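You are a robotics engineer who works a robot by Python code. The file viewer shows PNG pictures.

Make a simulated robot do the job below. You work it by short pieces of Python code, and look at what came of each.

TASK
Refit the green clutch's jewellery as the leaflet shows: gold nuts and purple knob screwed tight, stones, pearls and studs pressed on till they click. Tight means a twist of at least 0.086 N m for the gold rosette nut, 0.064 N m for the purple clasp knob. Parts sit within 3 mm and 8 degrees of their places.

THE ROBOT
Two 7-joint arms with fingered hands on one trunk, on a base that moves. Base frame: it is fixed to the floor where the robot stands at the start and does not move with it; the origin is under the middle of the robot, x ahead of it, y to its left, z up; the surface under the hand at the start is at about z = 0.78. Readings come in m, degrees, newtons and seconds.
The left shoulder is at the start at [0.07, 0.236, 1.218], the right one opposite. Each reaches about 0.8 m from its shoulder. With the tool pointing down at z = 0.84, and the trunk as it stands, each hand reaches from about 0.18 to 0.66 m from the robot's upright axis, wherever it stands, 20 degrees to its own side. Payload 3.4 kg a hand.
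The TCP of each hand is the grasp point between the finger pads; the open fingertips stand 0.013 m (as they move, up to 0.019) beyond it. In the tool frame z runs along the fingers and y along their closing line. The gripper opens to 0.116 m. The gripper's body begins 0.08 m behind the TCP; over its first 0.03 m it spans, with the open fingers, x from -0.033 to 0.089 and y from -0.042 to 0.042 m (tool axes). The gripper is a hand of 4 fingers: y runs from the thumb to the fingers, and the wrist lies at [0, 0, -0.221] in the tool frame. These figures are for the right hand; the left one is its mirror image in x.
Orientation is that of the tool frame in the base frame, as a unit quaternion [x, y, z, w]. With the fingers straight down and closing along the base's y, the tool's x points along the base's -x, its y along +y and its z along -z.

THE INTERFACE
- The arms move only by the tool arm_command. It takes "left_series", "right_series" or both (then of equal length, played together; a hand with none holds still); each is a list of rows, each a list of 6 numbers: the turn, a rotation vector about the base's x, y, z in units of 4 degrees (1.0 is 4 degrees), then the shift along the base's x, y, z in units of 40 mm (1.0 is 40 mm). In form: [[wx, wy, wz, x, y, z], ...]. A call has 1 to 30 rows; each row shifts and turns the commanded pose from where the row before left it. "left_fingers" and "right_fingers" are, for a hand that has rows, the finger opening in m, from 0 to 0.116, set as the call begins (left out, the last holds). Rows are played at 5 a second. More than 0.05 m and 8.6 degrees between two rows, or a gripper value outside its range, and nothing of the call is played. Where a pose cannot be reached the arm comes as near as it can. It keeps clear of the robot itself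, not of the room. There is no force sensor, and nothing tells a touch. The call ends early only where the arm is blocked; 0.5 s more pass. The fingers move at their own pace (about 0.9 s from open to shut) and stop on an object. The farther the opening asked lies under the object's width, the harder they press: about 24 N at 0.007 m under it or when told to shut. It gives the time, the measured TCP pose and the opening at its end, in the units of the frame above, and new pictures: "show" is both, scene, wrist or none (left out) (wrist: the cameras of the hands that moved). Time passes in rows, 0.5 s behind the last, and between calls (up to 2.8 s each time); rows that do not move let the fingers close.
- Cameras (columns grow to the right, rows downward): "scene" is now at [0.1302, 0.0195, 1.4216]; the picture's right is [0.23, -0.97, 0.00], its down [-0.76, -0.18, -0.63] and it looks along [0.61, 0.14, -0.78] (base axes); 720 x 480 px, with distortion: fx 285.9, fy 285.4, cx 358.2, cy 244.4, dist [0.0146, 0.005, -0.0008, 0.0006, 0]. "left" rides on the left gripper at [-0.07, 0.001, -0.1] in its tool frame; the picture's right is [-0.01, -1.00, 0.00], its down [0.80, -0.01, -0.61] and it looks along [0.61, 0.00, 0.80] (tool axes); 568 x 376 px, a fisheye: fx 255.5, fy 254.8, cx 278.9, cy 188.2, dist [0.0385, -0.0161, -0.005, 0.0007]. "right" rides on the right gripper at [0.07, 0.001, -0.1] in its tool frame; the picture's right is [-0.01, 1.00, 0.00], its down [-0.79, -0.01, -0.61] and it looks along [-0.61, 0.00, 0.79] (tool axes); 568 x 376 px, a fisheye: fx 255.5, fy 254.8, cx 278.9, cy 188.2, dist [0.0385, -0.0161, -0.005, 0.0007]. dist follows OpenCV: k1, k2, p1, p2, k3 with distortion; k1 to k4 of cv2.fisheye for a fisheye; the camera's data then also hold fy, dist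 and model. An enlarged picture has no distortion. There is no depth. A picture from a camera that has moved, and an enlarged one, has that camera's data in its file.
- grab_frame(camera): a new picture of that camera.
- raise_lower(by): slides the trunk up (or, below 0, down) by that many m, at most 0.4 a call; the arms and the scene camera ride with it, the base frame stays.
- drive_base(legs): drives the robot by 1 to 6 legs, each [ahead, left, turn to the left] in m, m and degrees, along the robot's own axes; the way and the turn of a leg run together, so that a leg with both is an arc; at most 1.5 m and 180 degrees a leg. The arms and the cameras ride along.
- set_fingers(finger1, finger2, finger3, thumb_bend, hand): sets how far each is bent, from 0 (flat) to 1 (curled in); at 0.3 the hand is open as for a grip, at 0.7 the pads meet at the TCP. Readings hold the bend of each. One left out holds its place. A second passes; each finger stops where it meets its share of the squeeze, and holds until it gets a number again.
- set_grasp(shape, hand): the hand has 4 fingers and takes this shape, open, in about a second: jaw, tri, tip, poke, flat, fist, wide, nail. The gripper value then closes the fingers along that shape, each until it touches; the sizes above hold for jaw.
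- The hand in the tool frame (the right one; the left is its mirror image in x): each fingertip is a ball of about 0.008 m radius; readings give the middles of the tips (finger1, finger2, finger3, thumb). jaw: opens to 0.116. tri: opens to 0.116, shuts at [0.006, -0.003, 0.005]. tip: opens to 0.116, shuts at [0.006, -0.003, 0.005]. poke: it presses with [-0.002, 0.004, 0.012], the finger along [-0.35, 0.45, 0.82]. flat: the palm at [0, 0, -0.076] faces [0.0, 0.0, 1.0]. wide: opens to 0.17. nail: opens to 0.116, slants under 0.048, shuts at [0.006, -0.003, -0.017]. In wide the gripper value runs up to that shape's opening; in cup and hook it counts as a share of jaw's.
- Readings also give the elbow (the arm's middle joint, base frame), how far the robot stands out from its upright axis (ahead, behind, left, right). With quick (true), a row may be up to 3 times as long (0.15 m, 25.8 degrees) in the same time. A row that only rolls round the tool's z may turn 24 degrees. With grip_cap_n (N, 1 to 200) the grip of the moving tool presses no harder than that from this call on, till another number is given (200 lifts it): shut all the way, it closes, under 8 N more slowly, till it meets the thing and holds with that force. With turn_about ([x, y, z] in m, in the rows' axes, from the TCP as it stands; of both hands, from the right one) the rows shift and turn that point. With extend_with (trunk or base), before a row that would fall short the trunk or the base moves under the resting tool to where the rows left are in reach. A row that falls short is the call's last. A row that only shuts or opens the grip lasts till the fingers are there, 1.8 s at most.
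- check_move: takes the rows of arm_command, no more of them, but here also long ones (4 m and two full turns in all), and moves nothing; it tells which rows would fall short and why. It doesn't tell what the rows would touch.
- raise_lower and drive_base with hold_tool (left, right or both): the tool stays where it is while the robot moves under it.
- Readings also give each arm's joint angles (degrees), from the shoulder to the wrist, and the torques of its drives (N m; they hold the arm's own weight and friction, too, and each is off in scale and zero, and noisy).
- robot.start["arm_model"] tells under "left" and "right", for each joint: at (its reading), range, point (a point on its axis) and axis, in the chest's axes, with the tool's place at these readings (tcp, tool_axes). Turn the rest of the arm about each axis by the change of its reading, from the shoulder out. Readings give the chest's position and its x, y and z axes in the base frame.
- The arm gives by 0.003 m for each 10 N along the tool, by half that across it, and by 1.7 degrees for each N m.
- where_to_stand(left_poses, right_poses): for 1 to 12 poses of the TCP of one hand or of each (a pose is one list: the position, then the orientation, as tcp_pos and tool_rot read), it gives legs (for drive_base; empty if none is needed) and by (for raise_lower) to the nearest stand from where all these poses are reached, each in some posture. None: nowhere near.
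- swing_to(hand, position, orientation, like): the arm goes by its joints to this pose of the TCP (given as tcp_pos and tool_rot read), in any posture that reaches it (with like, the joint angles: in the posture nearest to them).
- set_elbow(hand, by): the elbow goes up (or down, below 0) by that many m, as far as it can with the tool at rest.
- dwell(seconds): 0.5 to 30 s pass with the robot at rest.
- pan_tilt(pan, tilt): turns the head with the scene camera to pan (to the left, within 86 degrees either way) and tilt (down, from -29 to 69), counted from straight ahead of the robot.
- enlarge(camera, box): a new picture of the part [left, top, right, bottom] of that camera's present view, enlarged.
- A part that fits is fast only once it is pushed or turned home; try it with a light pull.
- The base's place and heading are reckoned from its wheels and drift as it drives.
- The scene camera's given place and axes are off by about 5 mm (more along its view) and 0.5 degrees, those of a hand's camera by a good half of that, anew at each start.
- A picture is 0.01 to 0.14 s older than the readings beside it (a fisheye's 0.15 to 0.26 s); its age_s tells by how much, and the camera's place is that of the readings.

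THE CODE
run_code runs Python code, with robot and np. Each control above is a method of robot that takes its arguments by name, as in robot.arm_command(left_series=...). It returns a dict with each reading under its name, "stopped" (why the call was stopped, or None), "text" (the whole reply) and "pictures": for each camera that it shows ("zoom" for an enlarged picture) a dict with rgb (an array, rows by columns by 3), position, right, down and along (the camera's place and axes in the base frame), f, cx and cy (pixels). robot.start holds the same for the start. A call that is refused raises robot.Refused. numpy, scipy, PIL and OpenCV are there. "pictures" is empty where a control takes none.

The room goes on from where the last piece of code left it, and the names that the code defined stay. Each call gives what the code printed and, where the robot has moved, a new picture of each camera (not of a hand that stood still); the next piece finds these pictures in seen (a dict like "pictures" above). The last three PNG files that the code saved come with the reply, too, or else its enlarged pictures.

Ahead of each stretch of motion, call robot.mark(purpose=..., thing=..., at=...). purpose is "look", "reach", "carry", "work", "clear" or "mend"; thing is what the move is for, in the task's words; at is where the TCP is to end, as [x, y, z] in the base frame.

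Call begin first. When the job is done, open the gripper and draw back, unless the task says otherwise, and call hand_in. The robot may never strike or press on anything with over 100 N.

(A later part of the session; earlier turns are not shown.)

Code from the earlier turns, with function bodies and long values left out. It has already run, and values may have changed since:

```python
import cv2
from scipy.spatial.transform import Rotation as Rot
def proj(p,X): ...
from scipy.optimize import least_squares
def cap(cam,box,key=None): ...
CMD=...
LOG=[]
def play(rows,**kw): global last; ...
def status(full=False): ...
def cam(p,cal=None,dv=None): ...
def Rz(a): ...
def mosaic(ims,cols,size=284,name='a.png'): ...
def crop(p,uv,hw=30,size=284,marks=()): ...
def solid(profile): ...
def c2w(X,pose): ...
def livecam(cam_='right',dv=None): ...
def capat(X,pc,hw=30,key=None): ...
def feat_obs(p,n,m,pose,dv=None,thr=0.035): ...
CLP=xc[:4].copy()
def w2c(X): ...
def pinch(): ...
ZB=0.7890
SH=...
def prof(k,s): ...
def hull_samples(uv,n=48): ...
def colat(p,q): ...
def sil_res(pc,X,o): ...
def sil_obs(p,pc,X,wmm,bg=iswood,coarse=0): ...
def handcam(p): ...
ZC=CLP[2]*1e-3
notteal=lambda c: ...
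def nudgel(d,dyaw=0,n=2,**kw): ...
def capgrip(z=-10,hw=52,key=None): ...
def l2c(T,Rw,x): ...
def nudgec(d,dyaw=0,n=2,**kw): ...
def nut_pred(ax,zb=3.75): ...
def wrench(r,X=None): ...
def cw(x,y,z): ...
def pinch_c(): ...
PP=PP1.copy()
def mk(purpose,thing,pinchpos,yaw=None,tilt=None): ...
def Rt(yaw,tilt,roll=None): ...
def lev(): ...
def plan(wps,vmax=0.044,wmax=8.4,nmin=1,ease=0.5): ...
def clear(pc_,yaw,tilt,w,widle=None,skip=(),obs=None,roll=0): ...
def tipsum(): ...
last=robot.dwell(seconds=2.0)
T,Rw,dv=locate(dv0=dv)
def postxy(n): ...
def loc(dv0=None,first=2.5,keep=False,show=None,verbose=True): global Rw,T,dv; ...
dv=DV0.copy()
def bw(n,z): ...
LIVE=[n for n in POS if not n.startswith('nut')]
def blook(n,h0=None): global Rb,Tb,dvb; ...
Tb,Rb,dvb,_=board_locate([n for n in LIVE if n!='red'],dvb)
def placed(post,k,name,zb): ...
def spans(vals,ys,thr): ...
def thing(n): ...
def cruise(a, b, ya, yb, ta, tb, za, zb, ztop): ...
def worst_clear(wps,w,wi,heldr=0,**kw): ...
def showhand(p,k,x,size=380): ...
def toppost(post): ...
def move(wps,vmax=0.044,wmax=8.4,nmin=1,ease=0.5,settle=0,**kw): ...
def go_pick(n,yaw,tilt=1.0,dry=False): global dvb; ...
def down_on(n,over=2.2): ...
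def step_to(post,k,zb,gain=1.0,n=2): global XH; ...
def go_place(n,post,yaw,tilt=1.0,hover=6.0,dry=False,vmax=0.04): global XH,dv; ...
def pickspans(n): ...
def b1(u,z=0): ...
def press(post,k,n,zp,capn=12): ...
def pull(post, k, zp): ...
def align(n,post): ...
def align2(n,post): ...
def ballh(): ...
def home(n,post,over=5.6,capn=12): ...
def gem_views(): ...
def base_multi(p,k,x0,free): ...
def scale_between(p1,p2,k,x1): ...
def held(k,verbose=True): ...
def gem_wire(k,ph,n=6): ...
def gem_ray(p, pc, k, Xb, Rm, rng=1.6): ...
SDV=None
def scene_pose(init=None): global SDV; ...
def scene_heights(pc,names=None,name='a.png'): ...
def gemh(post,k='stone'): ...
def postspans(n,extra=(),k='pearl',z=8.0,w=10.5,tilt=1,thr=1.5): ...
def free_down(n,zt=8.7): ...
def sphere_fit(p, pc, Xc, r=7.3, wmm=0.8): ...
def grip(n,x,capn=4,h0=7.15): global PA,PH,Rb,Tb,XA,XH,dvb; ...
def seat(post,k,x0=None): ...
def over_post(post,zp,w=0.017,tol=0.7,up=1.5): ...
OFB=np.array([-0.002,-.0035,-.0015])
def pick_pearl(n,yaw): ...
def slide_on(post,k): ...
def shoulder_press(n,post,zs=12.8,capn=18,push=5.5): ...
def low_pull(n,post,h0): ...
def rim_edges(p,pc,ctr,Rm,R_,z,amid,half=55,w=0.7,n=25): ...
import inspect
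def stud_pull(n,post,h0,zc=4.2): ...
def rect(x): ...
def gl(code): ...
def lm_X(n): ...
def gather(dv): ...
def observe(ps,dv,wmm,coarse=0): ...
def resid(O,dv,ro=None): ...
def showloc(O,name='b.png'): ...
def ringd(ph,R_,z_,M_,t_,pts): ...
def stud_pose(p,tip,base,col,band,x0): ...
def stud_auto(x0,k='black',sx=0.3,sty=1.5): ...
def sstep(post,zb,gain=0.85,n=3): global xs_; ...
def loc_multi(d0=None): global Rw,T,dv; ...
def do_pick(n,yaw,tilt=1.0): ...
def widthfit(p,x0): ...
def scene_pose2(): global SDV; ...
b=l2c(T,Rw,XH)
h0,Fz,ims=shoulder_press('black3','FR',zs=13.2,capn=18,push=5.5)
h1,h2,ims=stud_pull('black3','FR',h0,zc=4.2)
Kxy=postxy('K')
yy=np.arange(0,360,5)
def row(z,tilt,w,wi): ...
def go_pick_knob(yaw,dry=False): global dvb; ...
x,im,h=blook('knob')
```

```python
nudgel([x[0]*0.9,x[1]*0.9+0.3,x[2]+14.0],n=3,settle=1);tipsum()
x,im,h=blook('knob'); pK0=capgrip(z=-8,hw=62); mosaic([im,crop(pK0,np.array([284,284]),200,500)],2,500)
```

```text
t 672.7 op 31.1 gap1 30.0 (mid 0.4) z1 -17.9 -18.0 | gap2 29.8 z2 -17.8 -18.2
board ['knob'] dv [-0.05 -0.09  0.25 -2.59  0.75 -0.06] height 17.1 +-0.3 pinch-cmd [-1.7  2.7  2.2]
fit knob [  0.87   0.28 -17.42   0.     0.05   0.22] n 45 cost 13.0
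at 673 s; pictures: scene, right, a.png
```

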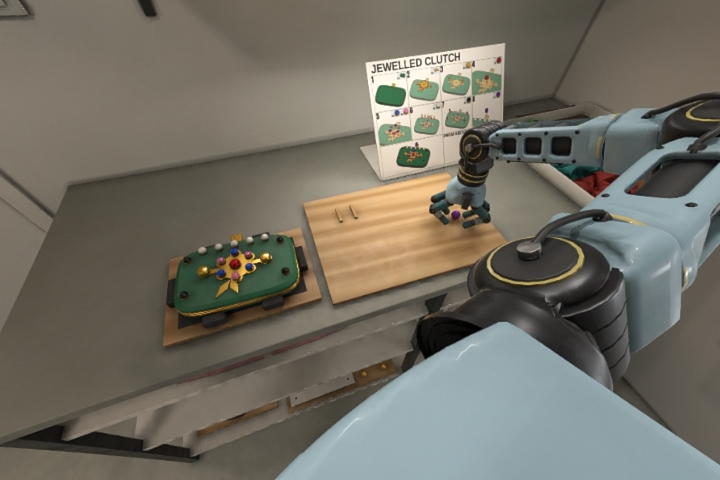

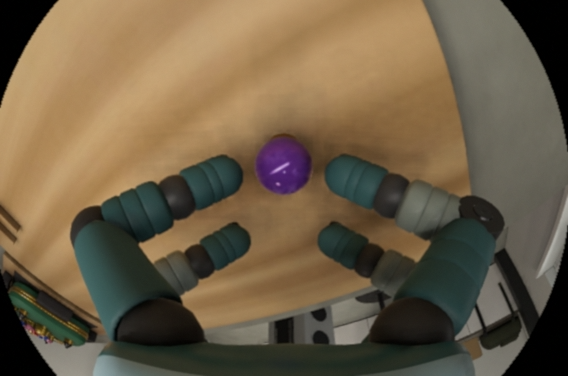

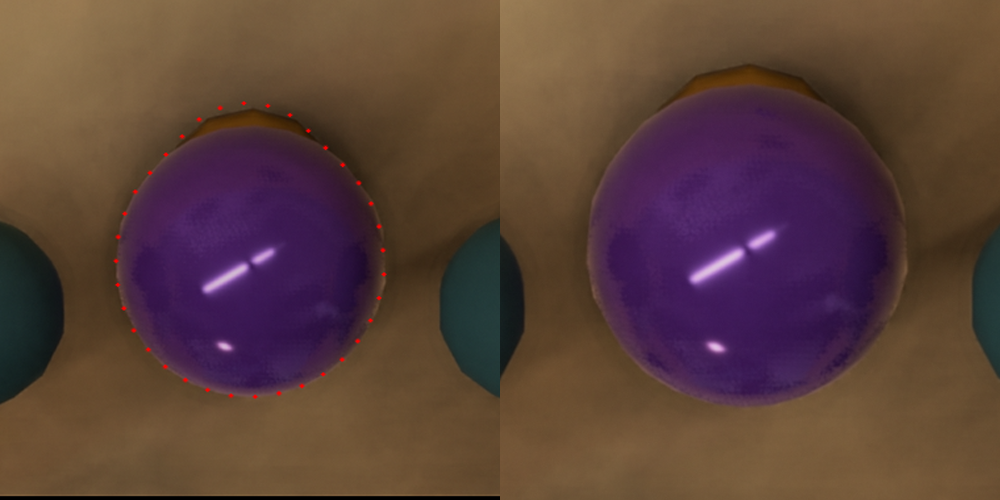

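```python
pcs=cam(livecam('scene'),None,SDV); pzs=capat(bw('knob',13),pcs,hw=9)
qq=cam(pzs,None,SDV);uv=hull_samples(proj(qq,solid(prof('knob',SH['knob']))+bw('knob',0)),40)[0]
mosaic([crop(pzs,uv.mean(0),200,600),crop(pzs,uv.mean(0),200,600,marks=uv)],2,600)
print(pzs['f'],pzs['rgb'].shape)
```

```text
4567.2 (482, 720, 3)
at 673 s; pictures: a.png
```

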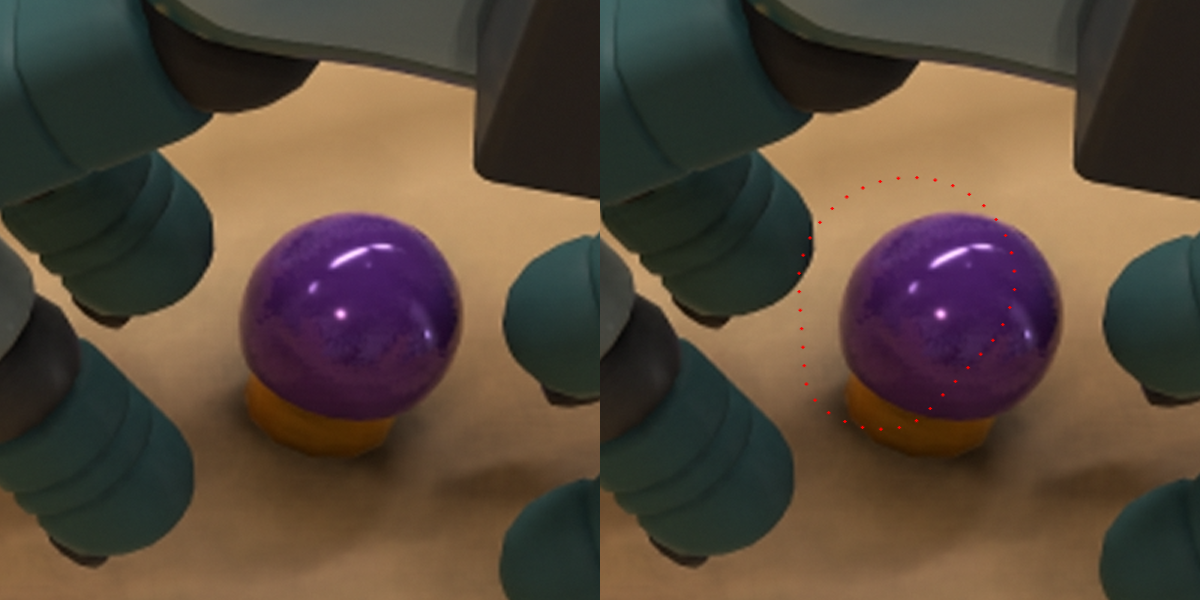

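```python
def knobS(s): return solid([(s[0],0),(s[0],5)]+[(s[1]*np.cos(a),s[3]+s[2]*np.sin(a)) for a in np.radians(np.arange(-60,91,7.5))])
ph_=handcam(pK0);qq=cam(pzs,None,SDV)
uv0=proj(qq,bw('knob',15))[0];cc=hull_samples(proj(qq,solid(prof('knob',SH['knob']))+bw('knob',0)),40)[0].mean(0)+np.array([50,16])*400/600
dxy=least_squares(lambda d:proj(qq,bw('knob',15)+np.r_[d,0]*1e-3)[0]-cc,[0,0]).x
def Xv(y): return knobS(y[:4])+bw('knob',0)+np.r_[y[4:6],0]*1e-3, knobS(y[:4])+np.r_[y[6:8],-17.2]*1e-3
y_=np.r_[7.5,10.9,10.5,13.5,dxy,0.5,0.3]
for w_ in(1.5,1.0,0.6,0.4,0.3):
    A_,B_=Xv(y_);o1=sil_obs(pzs,qq,A_,w_,bg=notteal);o2=sil_obs(pK0,ph_,B_,w_,bg=notteal)
    def f_(y):
        A_,B_=Xv(y);r=np.r_[sil_res(qq,A_,o1),sil_res(ph_,B_,o2)];return np.sign(r)*np.sqrt(np.log1p(r*r))
    s=least_squares(f_,y_);y_=s.x
print(y_.round(2),np.sqrt(np.diag(np.linalg.inv(s.jac.T@s.jac))).round(2),s.cost)
A_,B_=Xv(y_);u1=hull_samples(proj(qq,A_),40)[0];u2=hull_samples(proj(ph_,B_),40)[0]
mosaic([crop(pzs,u1.mean(0),110,600,marks=u1),crop(pK0,u2.mean(0),170,600,marks=u2)],2,600)
```

```text
[ 7.21 11.2  10.93 13.72 -4.89 -3.15 -0.14  0.17] [0.14 0.03 0.17 0.21 0.15 0.14 0.14 0.03] 18.461488249515284
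at 673 s; pictures: a.png
```

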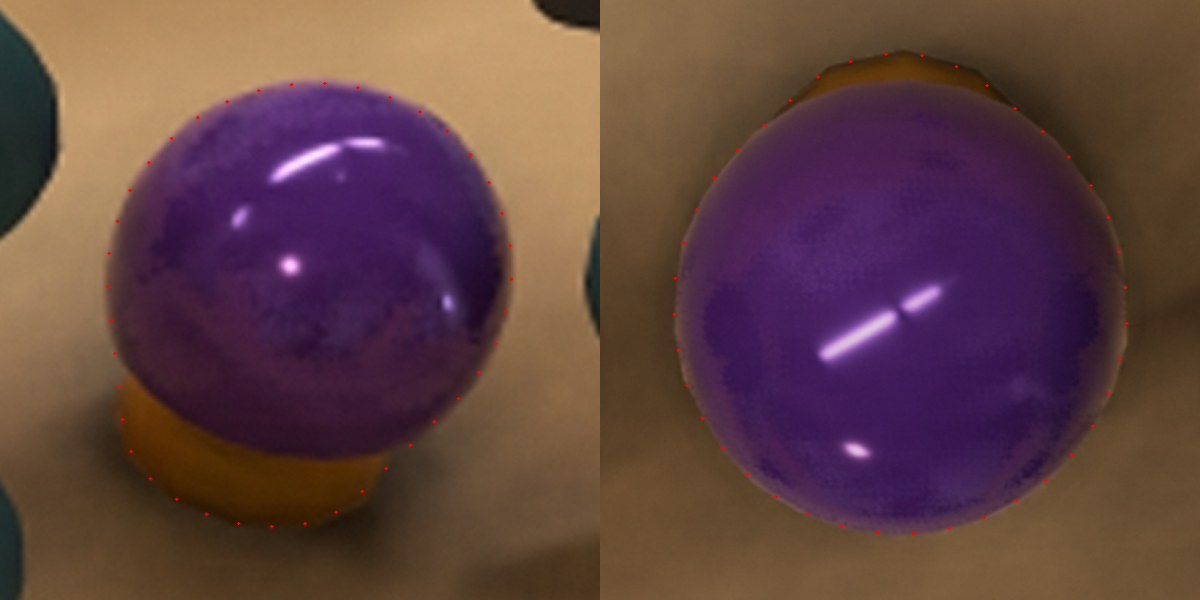

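```python
def Xv(y): return knobS([y[0],y[1],y[1],y[2]])+bw('knob',0)+np.r_[y[3:5],0]*1e-3, knobS([y[0],y[1],y[1],y[2]])+y[5:8]*1e-3
y_=np.r_[7.2,11.1,13.7,y_[4:8],-17.2]
for w_ in(0.6,0.4,0.3):
    A_,B_=Xv(y_);o1=sil_obs(pzs,qq,A_,w_,bg=notteal);o2=sil_obs(pK0,ph_,B_,w_,bg=notteal)
    s=least_squares(f_,y_);y_=s.x
print(y_.round(2),np.sqrt(np.diag(np.linalg.inv(s.jac.T@s.jac))).round(2),s.cost)
print(w2c(pinch())[0], (pinch()[2]-ZB)*1000); status()
```

```text
[  7.32  11.17  13.41  -4.73  -3.28  -0.07   0.18 -16.84] [0.11 0.03 0.18 0.14 0.12 0.16 0.03 0.25] 18.13685827956237
[528.4077  31.4011 -26.6849] 14.909605795531577
t 672.7 stop None tcp [ 0.625  -0.0566  0.791 ] yaw 150.0 err mm [-0.8  1.6  3.8] deg [0.13 0.15 0.2 ] open 0.0311
  q [56.0, 109.1, -83.2, 97.5, -80.8, 64.0, -43.0] tau [2.31, 6.43, 5.52, -1.38, -0.01, -0.17, 0.01]
at 673 s; pictures: none, as the robot has not moved
```

```python
SH['knob']=[7.3,5.0,11.15,13.5]; KS=knobS([7.3,11.15,11.15,13.5]); KB=solid([(11.15*np.cos(a),13.5+11.15*np.sin(a)) for a in np.radians(np.arange(-82.5,91,7.5))])
def knob_hand(x0,fix=None,sig=(3,3,3),ball=True,verbose=True):
    # base centre of the knob in the level pinch frame, from the outline of its ball
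    p=capgrip(z=x0[2]+9,hw=62);ph=handcam(p);x=np.array(x0[:3],float)
    for w in(2.2,1.2,0.6,0.35):
        o=sil_obs(p,ph,KB+x*1e-3,w,bg=notteal);c=colat(p,o['e']-o['nn']*max(3,1.0*o['k']));o['w']=o['w']*(c[:,2]>c[:,1]*1.15)
        top=o['nn'][:,1]<-0.8;co=colat(p,o['e']+o['nn']*4);o['w']=o['w']*~((co[:,2]>co[:,1]*1.25))
        def f(y):
            r=sil_res(ph,KB+y*1e-3,o);return np.r_[np.sign(r)*np.sqrt(np.log1p(r*r)),(y-x0[:3])/np.array(sig)]
        s=least_squares(f,x);x=s.x
    uv=hull_samples(proj(ph,KB+x*1e-3))[0]
    if verbose:print('  knob in hand',x.round(2),'sd',np.sqrt(np.diag(np.linalg.inv(s.jac.T@s.jac))).round(2),'n',int(o['w'].sum()),'cost %.0f'%s.cost)
    return x,crop(p,uv.mean(0),np.ptp(uv,axis=0).max()*.8,400,marks=uv[o['w']>0]),p
x,i0,_=knob_hand(np.array([0,0.2,-16.85]))
nudgel([0,0.4,-4.6],n=2,settle=1);x,i1,_=knob_hand(np.array([0,0,-12.3]))
mosaic([i0,i1],2,400)
```

```text
knob in hand [  0.19   0.18 -16.62] sd [0.09 0.03 0.14] n 48 cost 7
  knob in hand [ -0.28  -0.52 -12.75] sd [0.09 0.03 0.14] n 48 cost 7
at 673 s; pictures: scene, right, a.png
```

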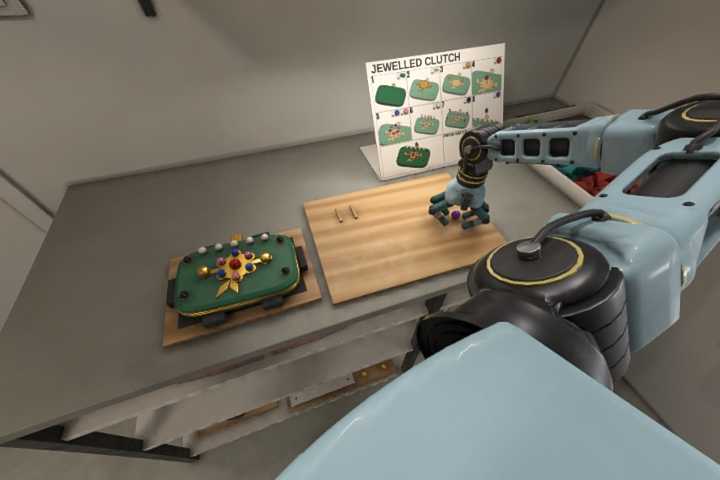

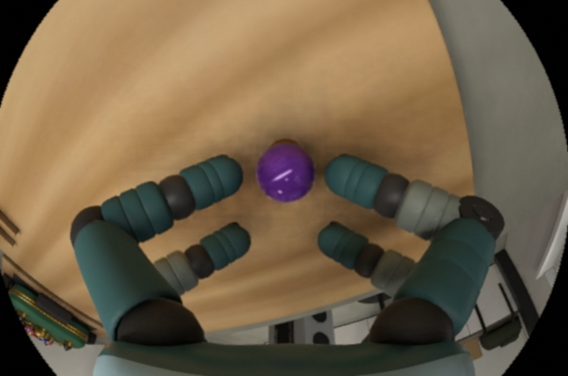

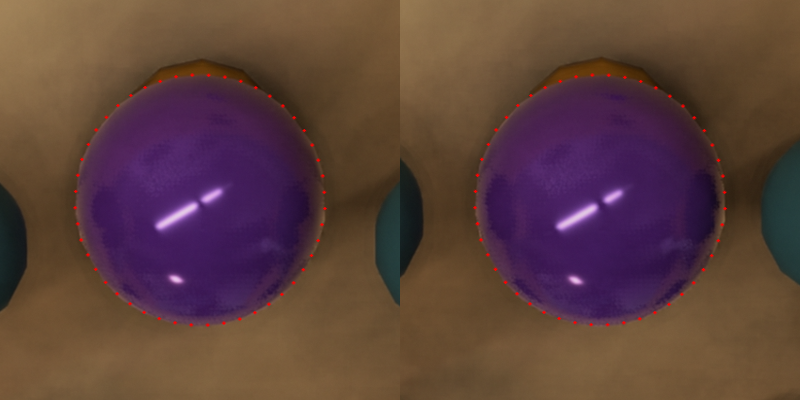

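```python
play([[0]*6]*6,right_fingers=0.0,grip_cap_n=5);tipsum()
XH,im,PH=knob_hand(x); mosaic([im],1,400)
OFC=np.array([-.0045,0.0,-.003])
def go_knob(yaw,hover=7,vmax=0.026,dry=False):
    a=pinch();xo=Rz(yaw+180)@np.r_[XH[:2],0]*1e-3;b=cw(*postxy('K'),toppost('K')+hover-XH[2])+OFC-xo
    wps=cruise(a,b,CMD['yaw'],yaw,CMD['tilt'],1.0,ZB+0.036,b[2]+0.016,(ZC+0.020,ZC+0.046))
    if 'knob' in LIVE:LIVE.remove('knob')
    print(worst_clear(wps,19,0,heldr=15,vmax=vmax))
    if dry:return
    assert len(plan(wps,vmax=vmax)[0])<=28
    mk('carry',thing('knob'),cw(*postxy('K'),10),yaw,1.0);move(wps,vmax=vmax,settle=2);tipsum()
go_knob(22,dry=True)
```

```text
t 675.6 op 11.1 gap1 17.4 (mid 0.3) z1 -17.9 -18.1 | gap2 -3.5 z2 -16.5 -17.0
  knob in hand [ -1.92  -0.09 -12.14] sd [0.11 0.04 0.17] n 36 cost 8
(34, [169.0, 171.0, 172.0, 172.0, 170.0, 167.0, 164.0, 159.0, 152.0, 144.0, 134.0, 122.0, 110.0, 98.0, 85.0, 75.0, 72.0, 69.0, 70.0, 70.0, 55.0, 40.0, 35.0, 29.0, 25.0, 23.0, 20.0, 23.0, 22.0, 22.0, 22.0, 19.0, 17.0, 13.0, 2.0], 'ik 0.00', 'j7', array([-41., 127.]))
at 676 s; pictures: scene, right, a.png
```

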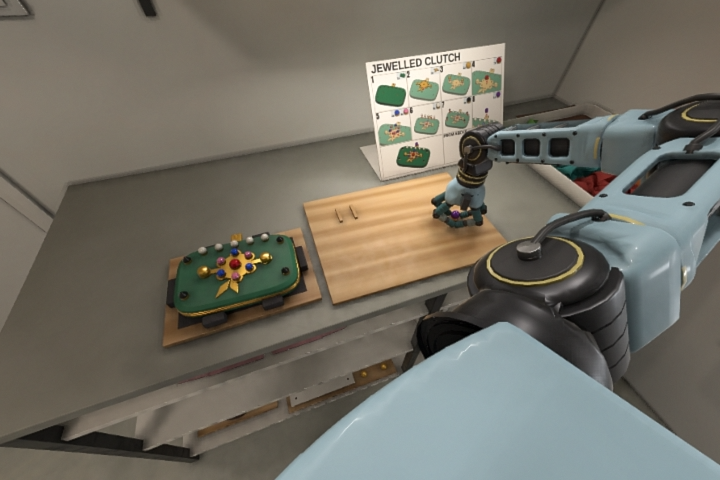

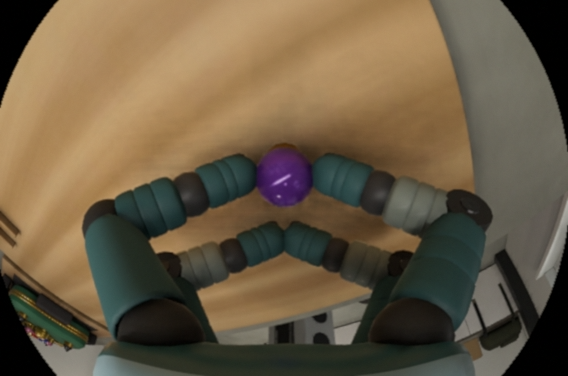

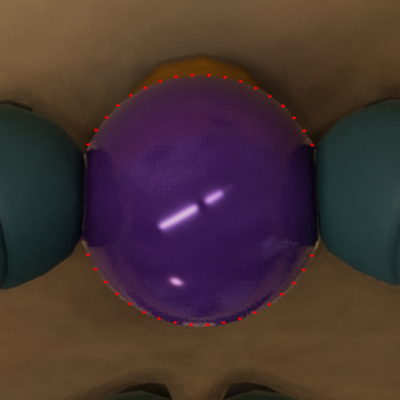

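```python
print([ (l[1]['time'],l[1]['right_tcp_pos']) for l in LOG[-3:]])
mk('mend',thing('knob'),bw('knob',13))
play([[0]*6]*1,right_fingers=0.027)
x,i0,_=knob_hand(XH)
nudgel([x[0]*0.9,0,0],n=2,settle=2);x,i1,_=knob_hand(np.array([0,0,-12.3]));mosaic([i0,i1],2,400);status()
```

```text
[(672.7, [0.625, -0.0566, 0.791]), (673.5, [0.6282, -0.057, 0.7876]), (675.6, [0.6284, -0.0569, 0.7877])]
  knob in hand [ -2.14   0.27 -11.99] sd [0.1  0.03 0.14] n 48 cost 10
  knob in hand [  0.76  -0.41 -11.42] sd [0.1  0.03 0.15] n 48 cost 12
t 677.9 stop None tcp [ 0.6254 -0.0532  0.7877] yaw 150.0 err mm [1.1 3.7 5.1] deg [0.13 0.15 0.2 ] open 0.0279
  q [55.6, 108.9, -83.5, 97.9, -81.1, 63.3, -42.4] tau [3.35, 6.76, 5.91, -0.66, 0.09, 0.06, -0.07]
at 678 s; pictures: scene, right, a.png
```

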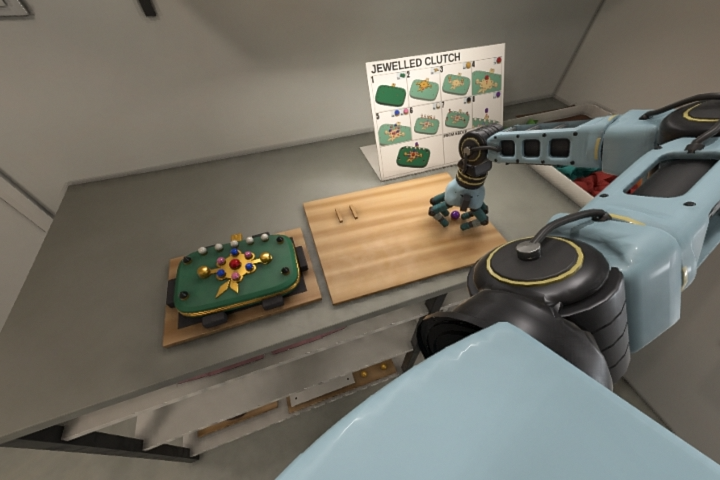

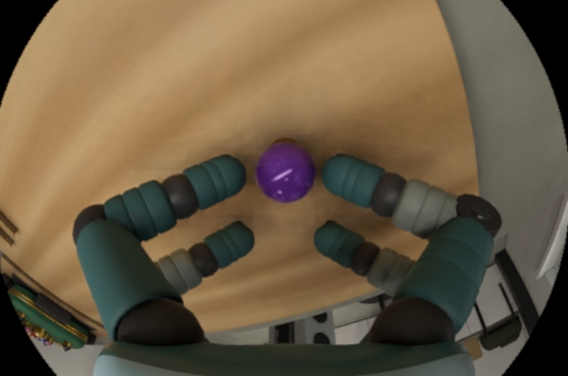

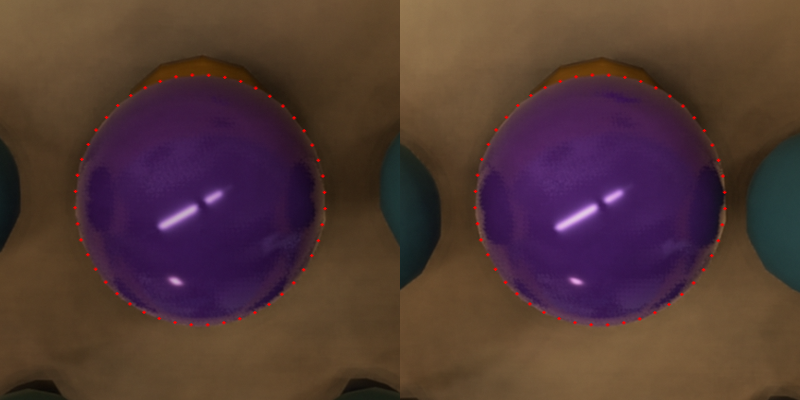

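```python
play([[0]*6]*5,right_fingers=0.0,grip_cap_n=5);tipsum()
XH,i0,PH=knob_hand(x);assert abs(XH[0])<1.5
mk('carry',thing('knob'),cw(*postxy('K'),10),22,1.0)
move([(pinch()+[0,0.002,0.020],CMD['yaw']-3,1.0)],vmax=0.008,settle=1);tipsum()
XH,i1,PH=knob_hand(XH);mosaic([i0,i1],2,400)
```

```text
t 679.4 op 13.4 gap1 20.1 (mid 0.4) z1 -18.2 -18.2 | gap2 -1.2 z2 -17.4 -18.8
  knob in hand [  0.82  -0.   -11.85] sd [0.1  0.04 0.16] n 41 cost 10
  t 680.5 op 12.7 gap1 20.1 (mid 0.4) z1 -18.2 -18.2 | gap2 -3.8 z2 -18.2 -18.1
  knob in hand [  0.64  -0.02 -11.85] sd [0.11 0.04 0.18] n 36 cost 11
at 680 s; pictures: scene, right, a.png
```

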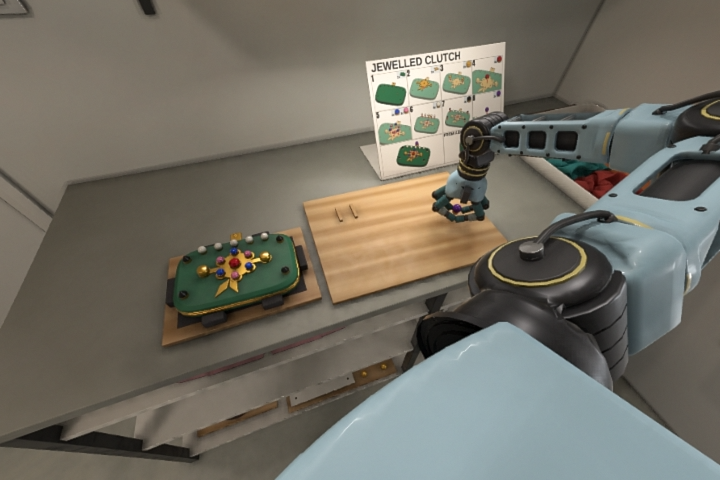

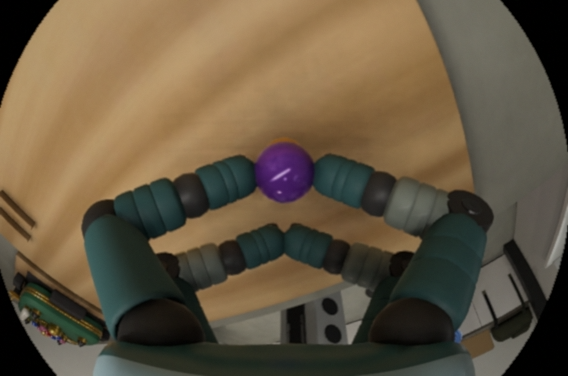

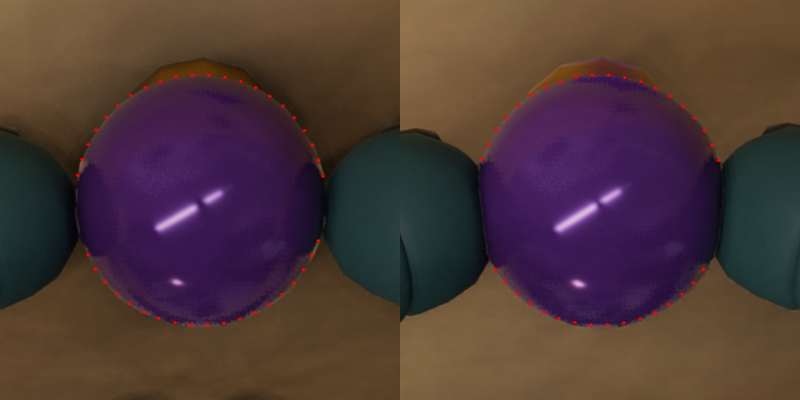

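```python
def go_knob(yaw,hover=7,vmax=0.026,dry=False):
    a=pinch();xo=Rz(yaw+180)@np.r_[XH[:2],0]*1e-3;b=cw(*postxy('K'),toppost('K')+hover-XH[2])+OFC-xo
    wps=cruise(a,b,CMD['yaw'],yaw,CMD['tilt'],1.0,ZB+0.036,b[2]+0.014,(ZB+0.050,ZC+0.042))[1:]
    print(worst_clear(wps,19,0,heldr=15,vmax=vmax))
    if dry:return
    assert len(plan(wps,vmax=vmax)[0])<=28
    move(wps,vmax=vmax,settle=2);tipsum()
go_knob(22,vmax=0.0275,dry=True)
go_knob(22,vmax=0.0275)
O_=loc_multi();XH,i1,PH=knob_hand(XH);b=l2c(T,Rw,XH);print('base',b.round(2),'miss',(b[:2]-postxy('K')).round(2));mosaic([i1],1,500);status()
```

```text
(32, [173.0, 170.0, 167.0, 164.0, 161.0, 158.0, 152.0, 146.0, 138.0, 129.0, 117.0, 104.0, 90.0, 76.0, 66.0, 64.0, 62.0, 63.0, 65.0, 43.0, 32.0, 28.0, 22.0, 21.0, 18.0, 20.0, 20.0, 20.0, 20.0, 19.0, 17.0, 13.0, 1.0], 'ik 0.00', 'j7', array([-34., 127.]))
(32, [173.0, 170.0, 167.0, 164.0, 161.0, 158.0, 152.0, 146.0, 138.0, 129.0, 117.0, 104.0, 90.0, 76.0, 66.0, 64.0, 62.0, 63.0, 65.0, 43.0, 32.0, 28.0, 22.0, 21.0, 18.0, 20.0, 20.0, 20.0, 20.0, 19.0, 17.0, 13.0, 1.0], 'ik 0.00', 'j7', array([-34., 127.]))
Traceback (most recent call last):
  File "code310", line 10, in <module>
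    go_knob(22,vmax=0.0275)
    ~~~~~~~^^^^^^^^^^^^^^^^
  File "code310", line 7, in go_knob
    assert len(plan(wps,vmax=vmax)[0])<=28
           ^^^^^^^^^^^^^^^^^^^^^^^^^^^^^^^
AssertionError
at 680 s; pictures: none, as the robot has not moved
```

```python
def go_knob(yaw,hover=7,vmax=0.026,dry=False):
    a=pinch();xo=Rz(yaw+180)@np.r_[XH[:2],0]*1e-3;b=cw(*postxy('K'),toppost('K')+hover-XH[2])+OFC-xo;d=b-a;y0=CMD['yaw']
    wps=[(np.r_[a[:2]+d[:2]*f,z],y0+(yaw-y0)*s_,1.0) for f,z,s_ in[(0.3,ZC+0.015,0.33),(0.62,ZC+0.040,0.68),(0.93,ZC+0.042,0.97),(0.997,b[2]+0.012,0.995),(1,b[2],1)]]
    print(worst_clear(wps,19,0,heldr=15,vmax=vmax))
    if dry:return
    assert len(plan(wps,vmax=vmax)[0])<=28
    move(wps,vmax=vmax,settle=2);tipsum()
go_knob(22,vmax=0.026,dry=True)
go_knob(22,vmax=0.026)
O_=loc_multi();XH,i1,PH=knob_hand(XH);b=l2c(T,Rw,XH);print('base',b.round(2),'miss',(b[:2]-postxy('K')).round(2));mosaic([i1],1,500);status()
```

```text
(24, [173.0, 168.0, 154.0, 138.0, 121.0, 104.0, 88.0, 75.0, 67.0, 64.0, 63.0, 61.0, 65.0, 67.0, 54.0, 38.0, 37.0, 26.0, 23.0, 18.0, 20.0, 20.0, 20.0, 13.0, 1.0], 'ik 0.00', 'j7', array([-33., 127.]))
(24, [173.0, 168.0, 154.0, 138.0, 121.0, 104.0, 88.0, 75.0, 67.0, 64.0, 63.0, 61.0, 65.0, 67.0, 54.0, 38.0, 37.0, 26.0, 23.0, 18.0, 20.0, 20.0, 20.0, 13.0, 1.0], 'ik 0.00', 'j7', array([-33., 127.]))
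  t 685.7 op 12.5 gap1 17.6 (mid -0.5) z1 -18.2 -16.5 | gap2 -3.8 z2 -18.2 -18.1
loc R90:26 R150:15 P2:39 P3:46 P4:30 P1:30 P0:28 FL:31 SL:28 dv [-0.39 -0.07 -0.68  2.78 -2.91 -0.76] sd [0.02 0.03 0.16] cost 29 | pinch [-1.53 91.93 23.26] true-cmd [4.4 1.3 5. ]
  knob in hand [  1.13   0.55 -11.85] sd [0.11 0.04 0.16] n 36 cost 7
base [-0.58 91.11 11.41] miss [-0.58 -0.29]
t 685.7 stop None tcp [0.7081 0.4736 0.8383] yaw 22.0 err mm [0.8 4.6 6.1] deg [ 0.2  -0.25  0.37] open 0.0125
  q [77.4, 19.0, -72.5, 50.6, -108.4, 91.2, 127.5] tau [16.04, 0.2, 4.37, 2.09, 0.03, -0.09, -0.03]
at 686 s; pictures: scene, right, a.png
```

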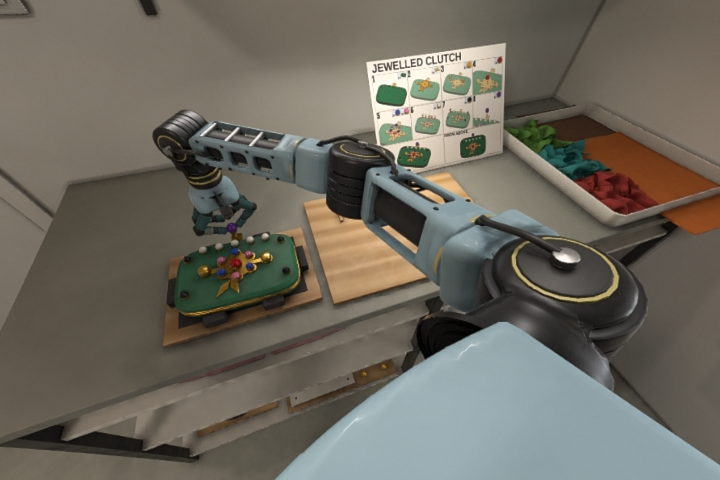

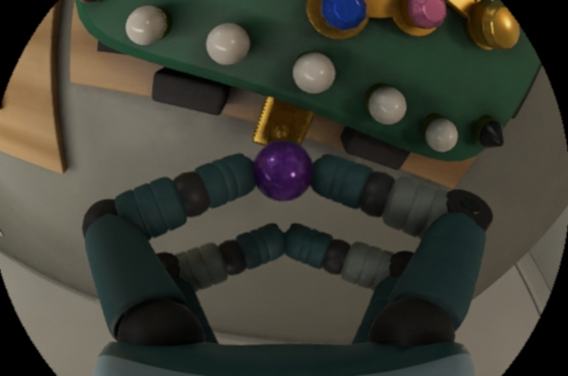

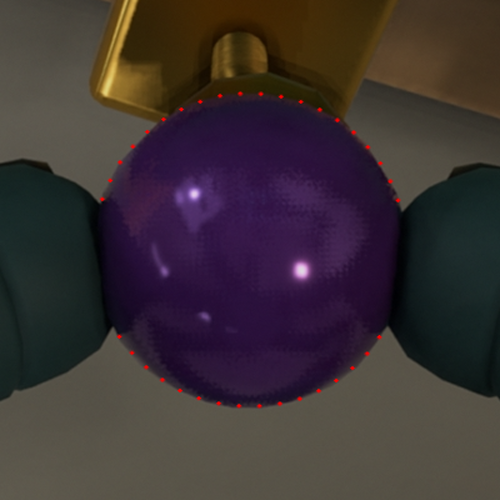

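```python
pcs=scene_pose2()
def kstud(): return c2w(np.r_[Kxy,0]*1e-3+solid([(2.45,-6.3),(2.45,1.4),(1.4,2.4)]),CLP)
def kview(b,hw=13):
    pz=capat(cw(*Kxy,b[2]+4),pcs,hw=hw);qq=cam(pz,None,SDV)
    u1=hull_samples(proj(qq,c2w(KS+b*1e-3,CLP)),36)[0];u2=hull_samples(proj(qq,kstud()),16)[0]
    return pz,qq,u1,u2
pz,qq,u1,u2=kview(b)
pw=cap('right',[245,100,325,180]);u3=hull_samples(proj(cam(pw,None,dv),kstud()),24)[0]
mosaic([crop(pz,np.array([360,240]),200,600,marks=np.r_[u1,u2]),crop(pw,np.array([284,284]),200,600,marks=u3)],2,600)
```

```text
scene R30:17 R90:12 R150:13 R210:20 R270:12 R330:25 P2:12 P3:13 P1:12 SL:38 SR:36 [-0.15 -0.35 -0.59 -0.23  0.48  5.56] cost 17
at 686 s; pictures: a.png
```

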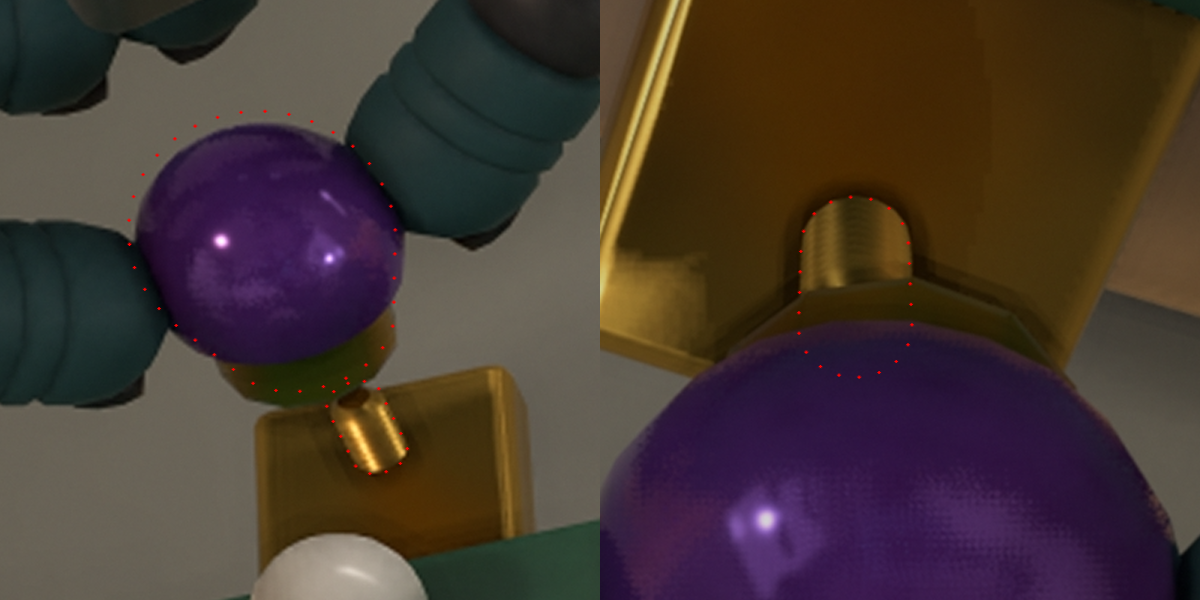

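```python
def knob_both(c0,show=True,tsig=8,use_scene=True):
    # c0: ball centre in the clutch frame; returns ball centre, tilt (deg, about clutch x,y) and base centre
    global pcs
    pcs=scene_pose2() if use_scene=='new' else cam(livecam('scene'),None,SDV)
    V=[]
    if use_scene:pz=capat(cw(*c0[:2],c0[2]-3),pcs,hw=13);V.append((pz,cam(pz,None,SDV)))
    pw=capat(cw(*c0),livecam(dv=dv),hw=50);V.append((pw,cam(pw,None,dv)))
    def X(y,S_): return c2w((S_-[0,0,0.0135])@Rot.from_rotvec([y[3],y[4],0],degrees=True).as_matrix().T+y[:3]*1e-3,CLP)
    CO=solid([(7.45,0),(7.45,4)]);y=np.r_[c0,0,0]
    for w in(2.0,1.2,0.7,0.4):
        O=[]
        for p,q in V:
            o=sil_obs(p,q,X(y,KB),w,bg=notteal);c=colat(p,o['e']-o['nn']*max(2.5,0.9*o['k']));co=colat(p,o['e']+o['nn']*max(3,0.5*o['k']));o['w']=o['w']*(c[:,2]>c[:,1]*1.15)*~(co[:,2]>co[:,1]*1.25);O.append((q,KB,o,1.0))
            o=sil_obs(p,q,X(y,CO),min(w,1.3),bg=notteal);hb=cv2.convexHull(proj(q,X(y,KB)).astype(np.float32));c=colat(p,o['e']-o['nn']*max(2.5,0.4*o['k']))
            o['w']=o['w']*np.array([cv2.pointPolygonTest(hb,(float(a),float(b)),True)<-0.5*o['k'] for a,b in o['e']])*(c[:,2]<c[:,1]*0.8)*(w<1.5);O.append((q,CO,o,0.5))
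        def f(z):
            r=np.concatenate([g*sil_res(q,X(z,S_),o) for q,S_,o,g in O]);return np.r_[np.sign(r)*np.sqrt(np.log1p(r*r)),z[3:]/tsig]
        s=least_squares(f,y);y=s.x
    base=w2c(X(y,np.zeros((1,3))))[0]
    print('  ball',y[:3].round(2),'tilt',y[3:].round(1),'base',base.round(2),'miss',(base[:2]-Kxy).round(2),'n',[int(o[2]['w'].sum()) for o in O],'cost %.0f'%s.cost)
    ims=[]
    for i,(p,q) in enumerate(V):
        uv=np.concatenate([hull_samples(proj(q,X(y,S_)))[0][o['w']>0] for q_,S_,o,g in O[2*i:2*i+2]]);u0=proj(q,X(y,KS));ims.append(crop(p,(u0.min(0)+u0.max(0))/2,np.ptp(u0,axis=0).max()*.85,400,marks=uv))
    return y,base,ims
yk,bk,ims=knob_both(b+[0,0,13.0]);mosaic(ims,2,500)
def c2l(c):
    F=np.diag([1.,-1,-1])@lev();return F@(Rw.T@(c2w(np.array(c)*1e-3,CLP)[0]-T)-PP)*1000
print(c2l(yk[:3]),c2l(bk))
```

```text
ball [-1.09 92.53 21.86] tilt [-0.1  3.2] base [-1.83 92.5   8.38] miss [-1.83  1.1 ] n [35, 22, 29, 14] cost 31
[-0.3982  0.623  -1.4078] [ -0.6088  -0.1474 -14.8841]
at 686 s; pictures: a.png
```

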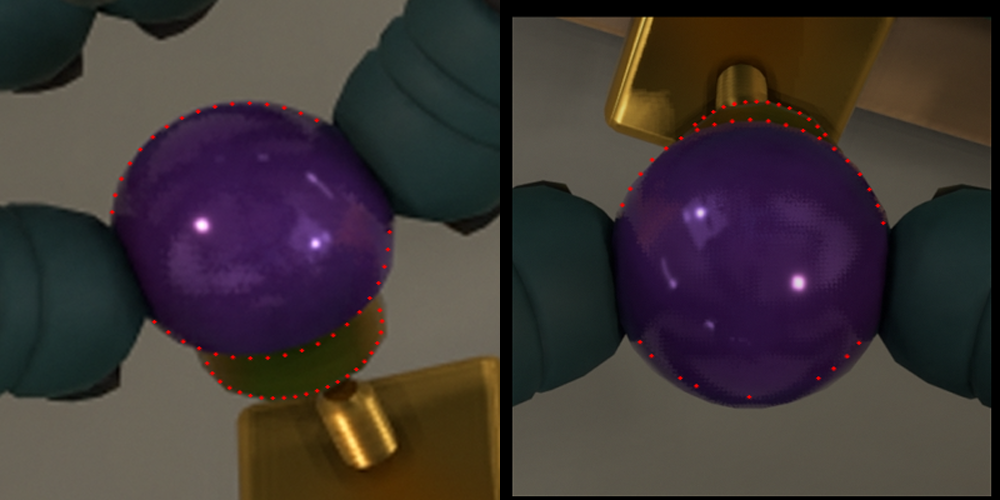

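```python
def kstep(d,dyaw=0,n=2,settle=2,**kw):
    global XH,PH,yk,bk
    p0=pinch_c();nudgec(d,dyaw,n=n,settle=settle,**kw);loc(first=1.8);tipsum()
    XH,i0,PH=knob_hand(XH);b=l2c(T,Rw,XH);print('  went',(pinch_c()-p0).round(2),'wrist-only base',b.round(2),'F',wrench(last).round(2))
    yk,bk,ims=knob_both(b+[0,0,13.5]);mosaic(ims,2,450);return b
b=kstep([1.0,0.3,-5.0],n=3)
```

```text
loc R90:25 R150:15 P2:38 P3:48 P4:30 P1:30 P0:28 FL:27 dv [-0.24  0.03 -0.71  3.87 -2.1  -3.26] sd [0.03 0.03 0.18] cost 24 | pinch [-0.86 93.54 14.84] true-cmd [5.7 1.7 1.6]
  t 687.4 op 12.5 gap1 17.6 (mid -0.5) z1 -18.2 -16.5 | gap2 -3.8 z2 -18.2 -18.1
  knob in hand [  1.18   0.38 -11.83] sd [0.1  0.04 0.15] n 36 cost 6
  went [ 0.67  1.62 -8.42] wrist-only base [-0.09 92.61  3.02] F [-0.15 -0.58  0.31 -0.05]
  ball [-0.25 93.01 15.69] tilt [-2.1  1.4] base [-0.57 92.5   2.21] miss [-0.57  1.1 ] n [35, 23, 36, 12] cost 35
at 687 s; pictures: scene, right, a.png
```

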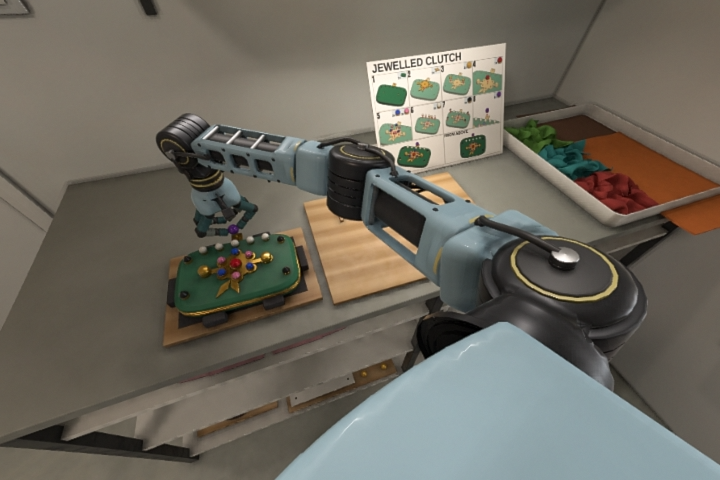

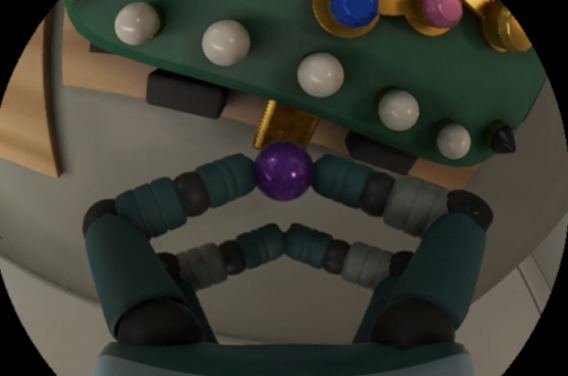

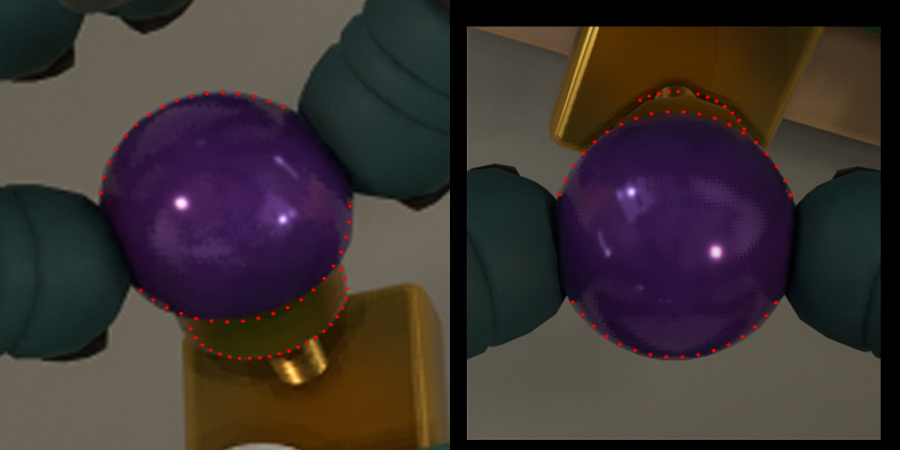

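```python
b=kstep([0.3,-1.0,-2.0],n=3)
```

```text
loc R90:26 R150:14 P2:36 P3:48 P4:28 P1:30 P0:28 FL:26 dv [-0.22  0.04 -0.71  2.42 -2.85 -2.41] sd [0.04 0.04 0.19] cost 22 | pinch [ 1.6  91.54 13.88] true-cmd [ 4.7 -0.5  2.6]
  t 688.5 op 12.5 gap1 17.7 (mid -0.6) z1 -18.2 -19.3 | gap2 -3.8 z2 -18.2 -18.1
  knob in hand [  1.23  -0.16 -11.35] sd [0.1  0.04 0.15] n 36 cost 6
  went [ 2.46 -2.   -0.96] wrist-only base [ 1.88 90.37  2.52] F [-0.22 -0.16  0.19 -0.02]
  ball [ 1.69 90.54 15.65] tilt [-2.1 -2.1] base [ 2.18 90.05  2.17] miss [ 2.18 -1.35] n [35, 23, 36, 14] cost 30
at 689 s; pictures: scene, a.png
```

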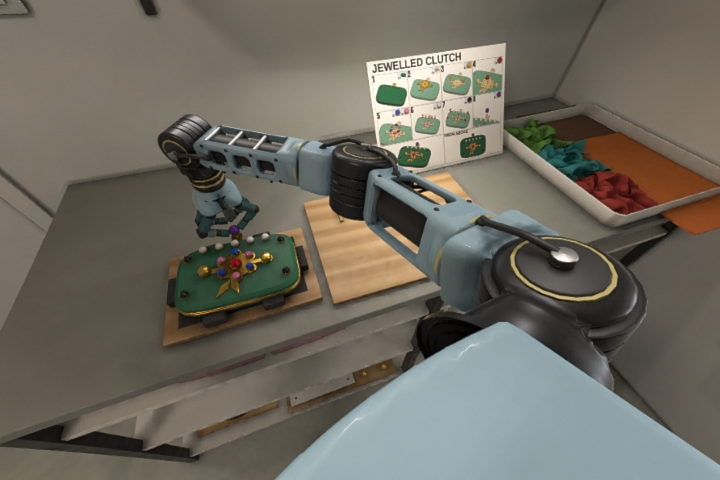

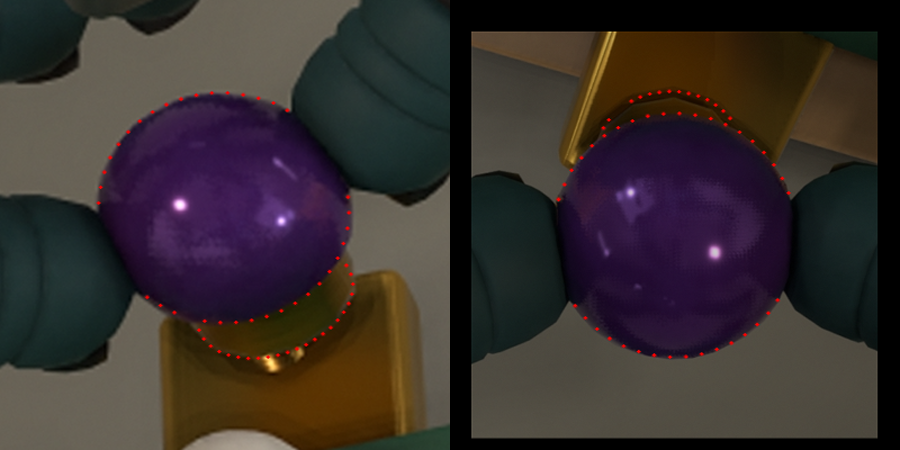

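```python
b=kstep([-1.3,0.7,0.0],n=3)
```

```text
loc R90:26 R150:14 P2:36 P3:48 P4:31 P1:30 P0:28 FL:27 dv [-0.28  0.07 -0.72  3.2  -3.8  -1.66] sd [0.03 0.03 0.19] cost 23 | pinch [ 0.5  92.22 14.13] true-cmd [ 4.7 -0.7  2.9]
  t 689.6 op 11.9 gap1 17.0 (mid -0.2) z1 -18.2 -17.5 | gap2 -3.8 z2 -18.2 -18.1
  knob in hand [  1.26  -0.09 -11.91] sd [0.1  0.04 0.15] n 36 cost 6
  went [-1.1   0.67  0.25] wrist-only base [ 0.85 91.05  2.22] F [-0.05 -0.04  0.14  0.02]
  ball [ 0.71 91.27 15.28] tilt [ 1.2 -0.1] base [ 0.74 91.55  1.79] miss [0.74 0.15] n [35, 22, 36, 14] cost 30
at 690 s; pictures: scene, a.png
```

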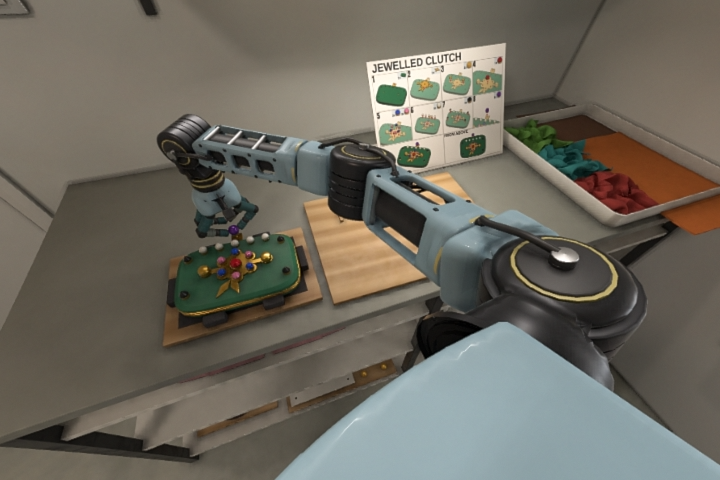

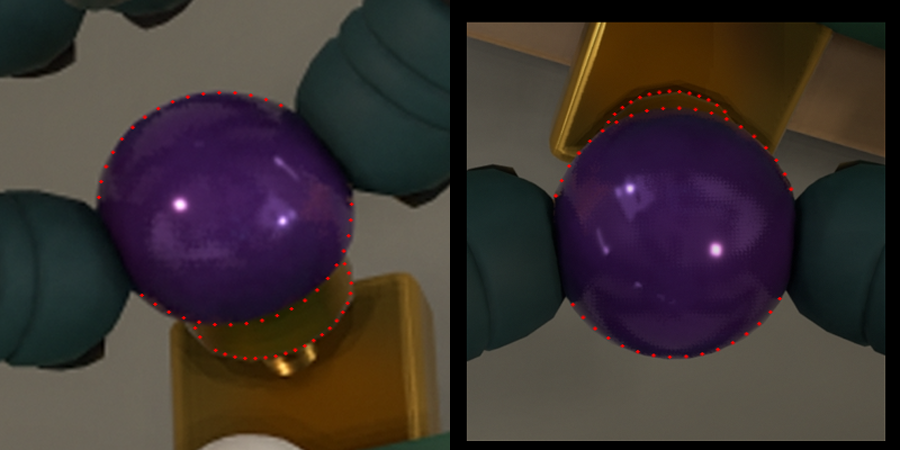

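```python
b=kstep([-0.5,0.1,-3.0],n=3)
```

```text
loc R90:26 R150:14 P2:36 P3:41 P4:29 P1:30 P0:28 FL:27 dv [-0.24 -0.03 -0.76  3.86 -4.7  -2.32] sd [0.04 0.04 0.19] cost 20 | pinch [-0.21 92.12 10.98] true-cmd [ 4.5 -0.5  2.7]
  t 690.7 op 11.9 gap1 17.0 (mid -0.2) z1 -18.2 -17.5 | gap2 -3.8 z2 -18.2 -18.1
  knob in hand [  1.54  -0.11 -11.92] sd [0.1  0.04 0.16] n 36 cost 7
  went [-0.71 -0.1  -3.15] wrist-only base [ 0.22 90.69 -0.95] F [ 1.27  0.51  0.57 -0.01]
  ball [-0.09 91.02 11.84] tilt [-2.5 -2. ] base [ 0.38 90.44 -1.63] miss [ 0.38 -0.96] n [33, 22, 36, 17] cost 34
at 691 s; pictures: scene, right, a.png
```

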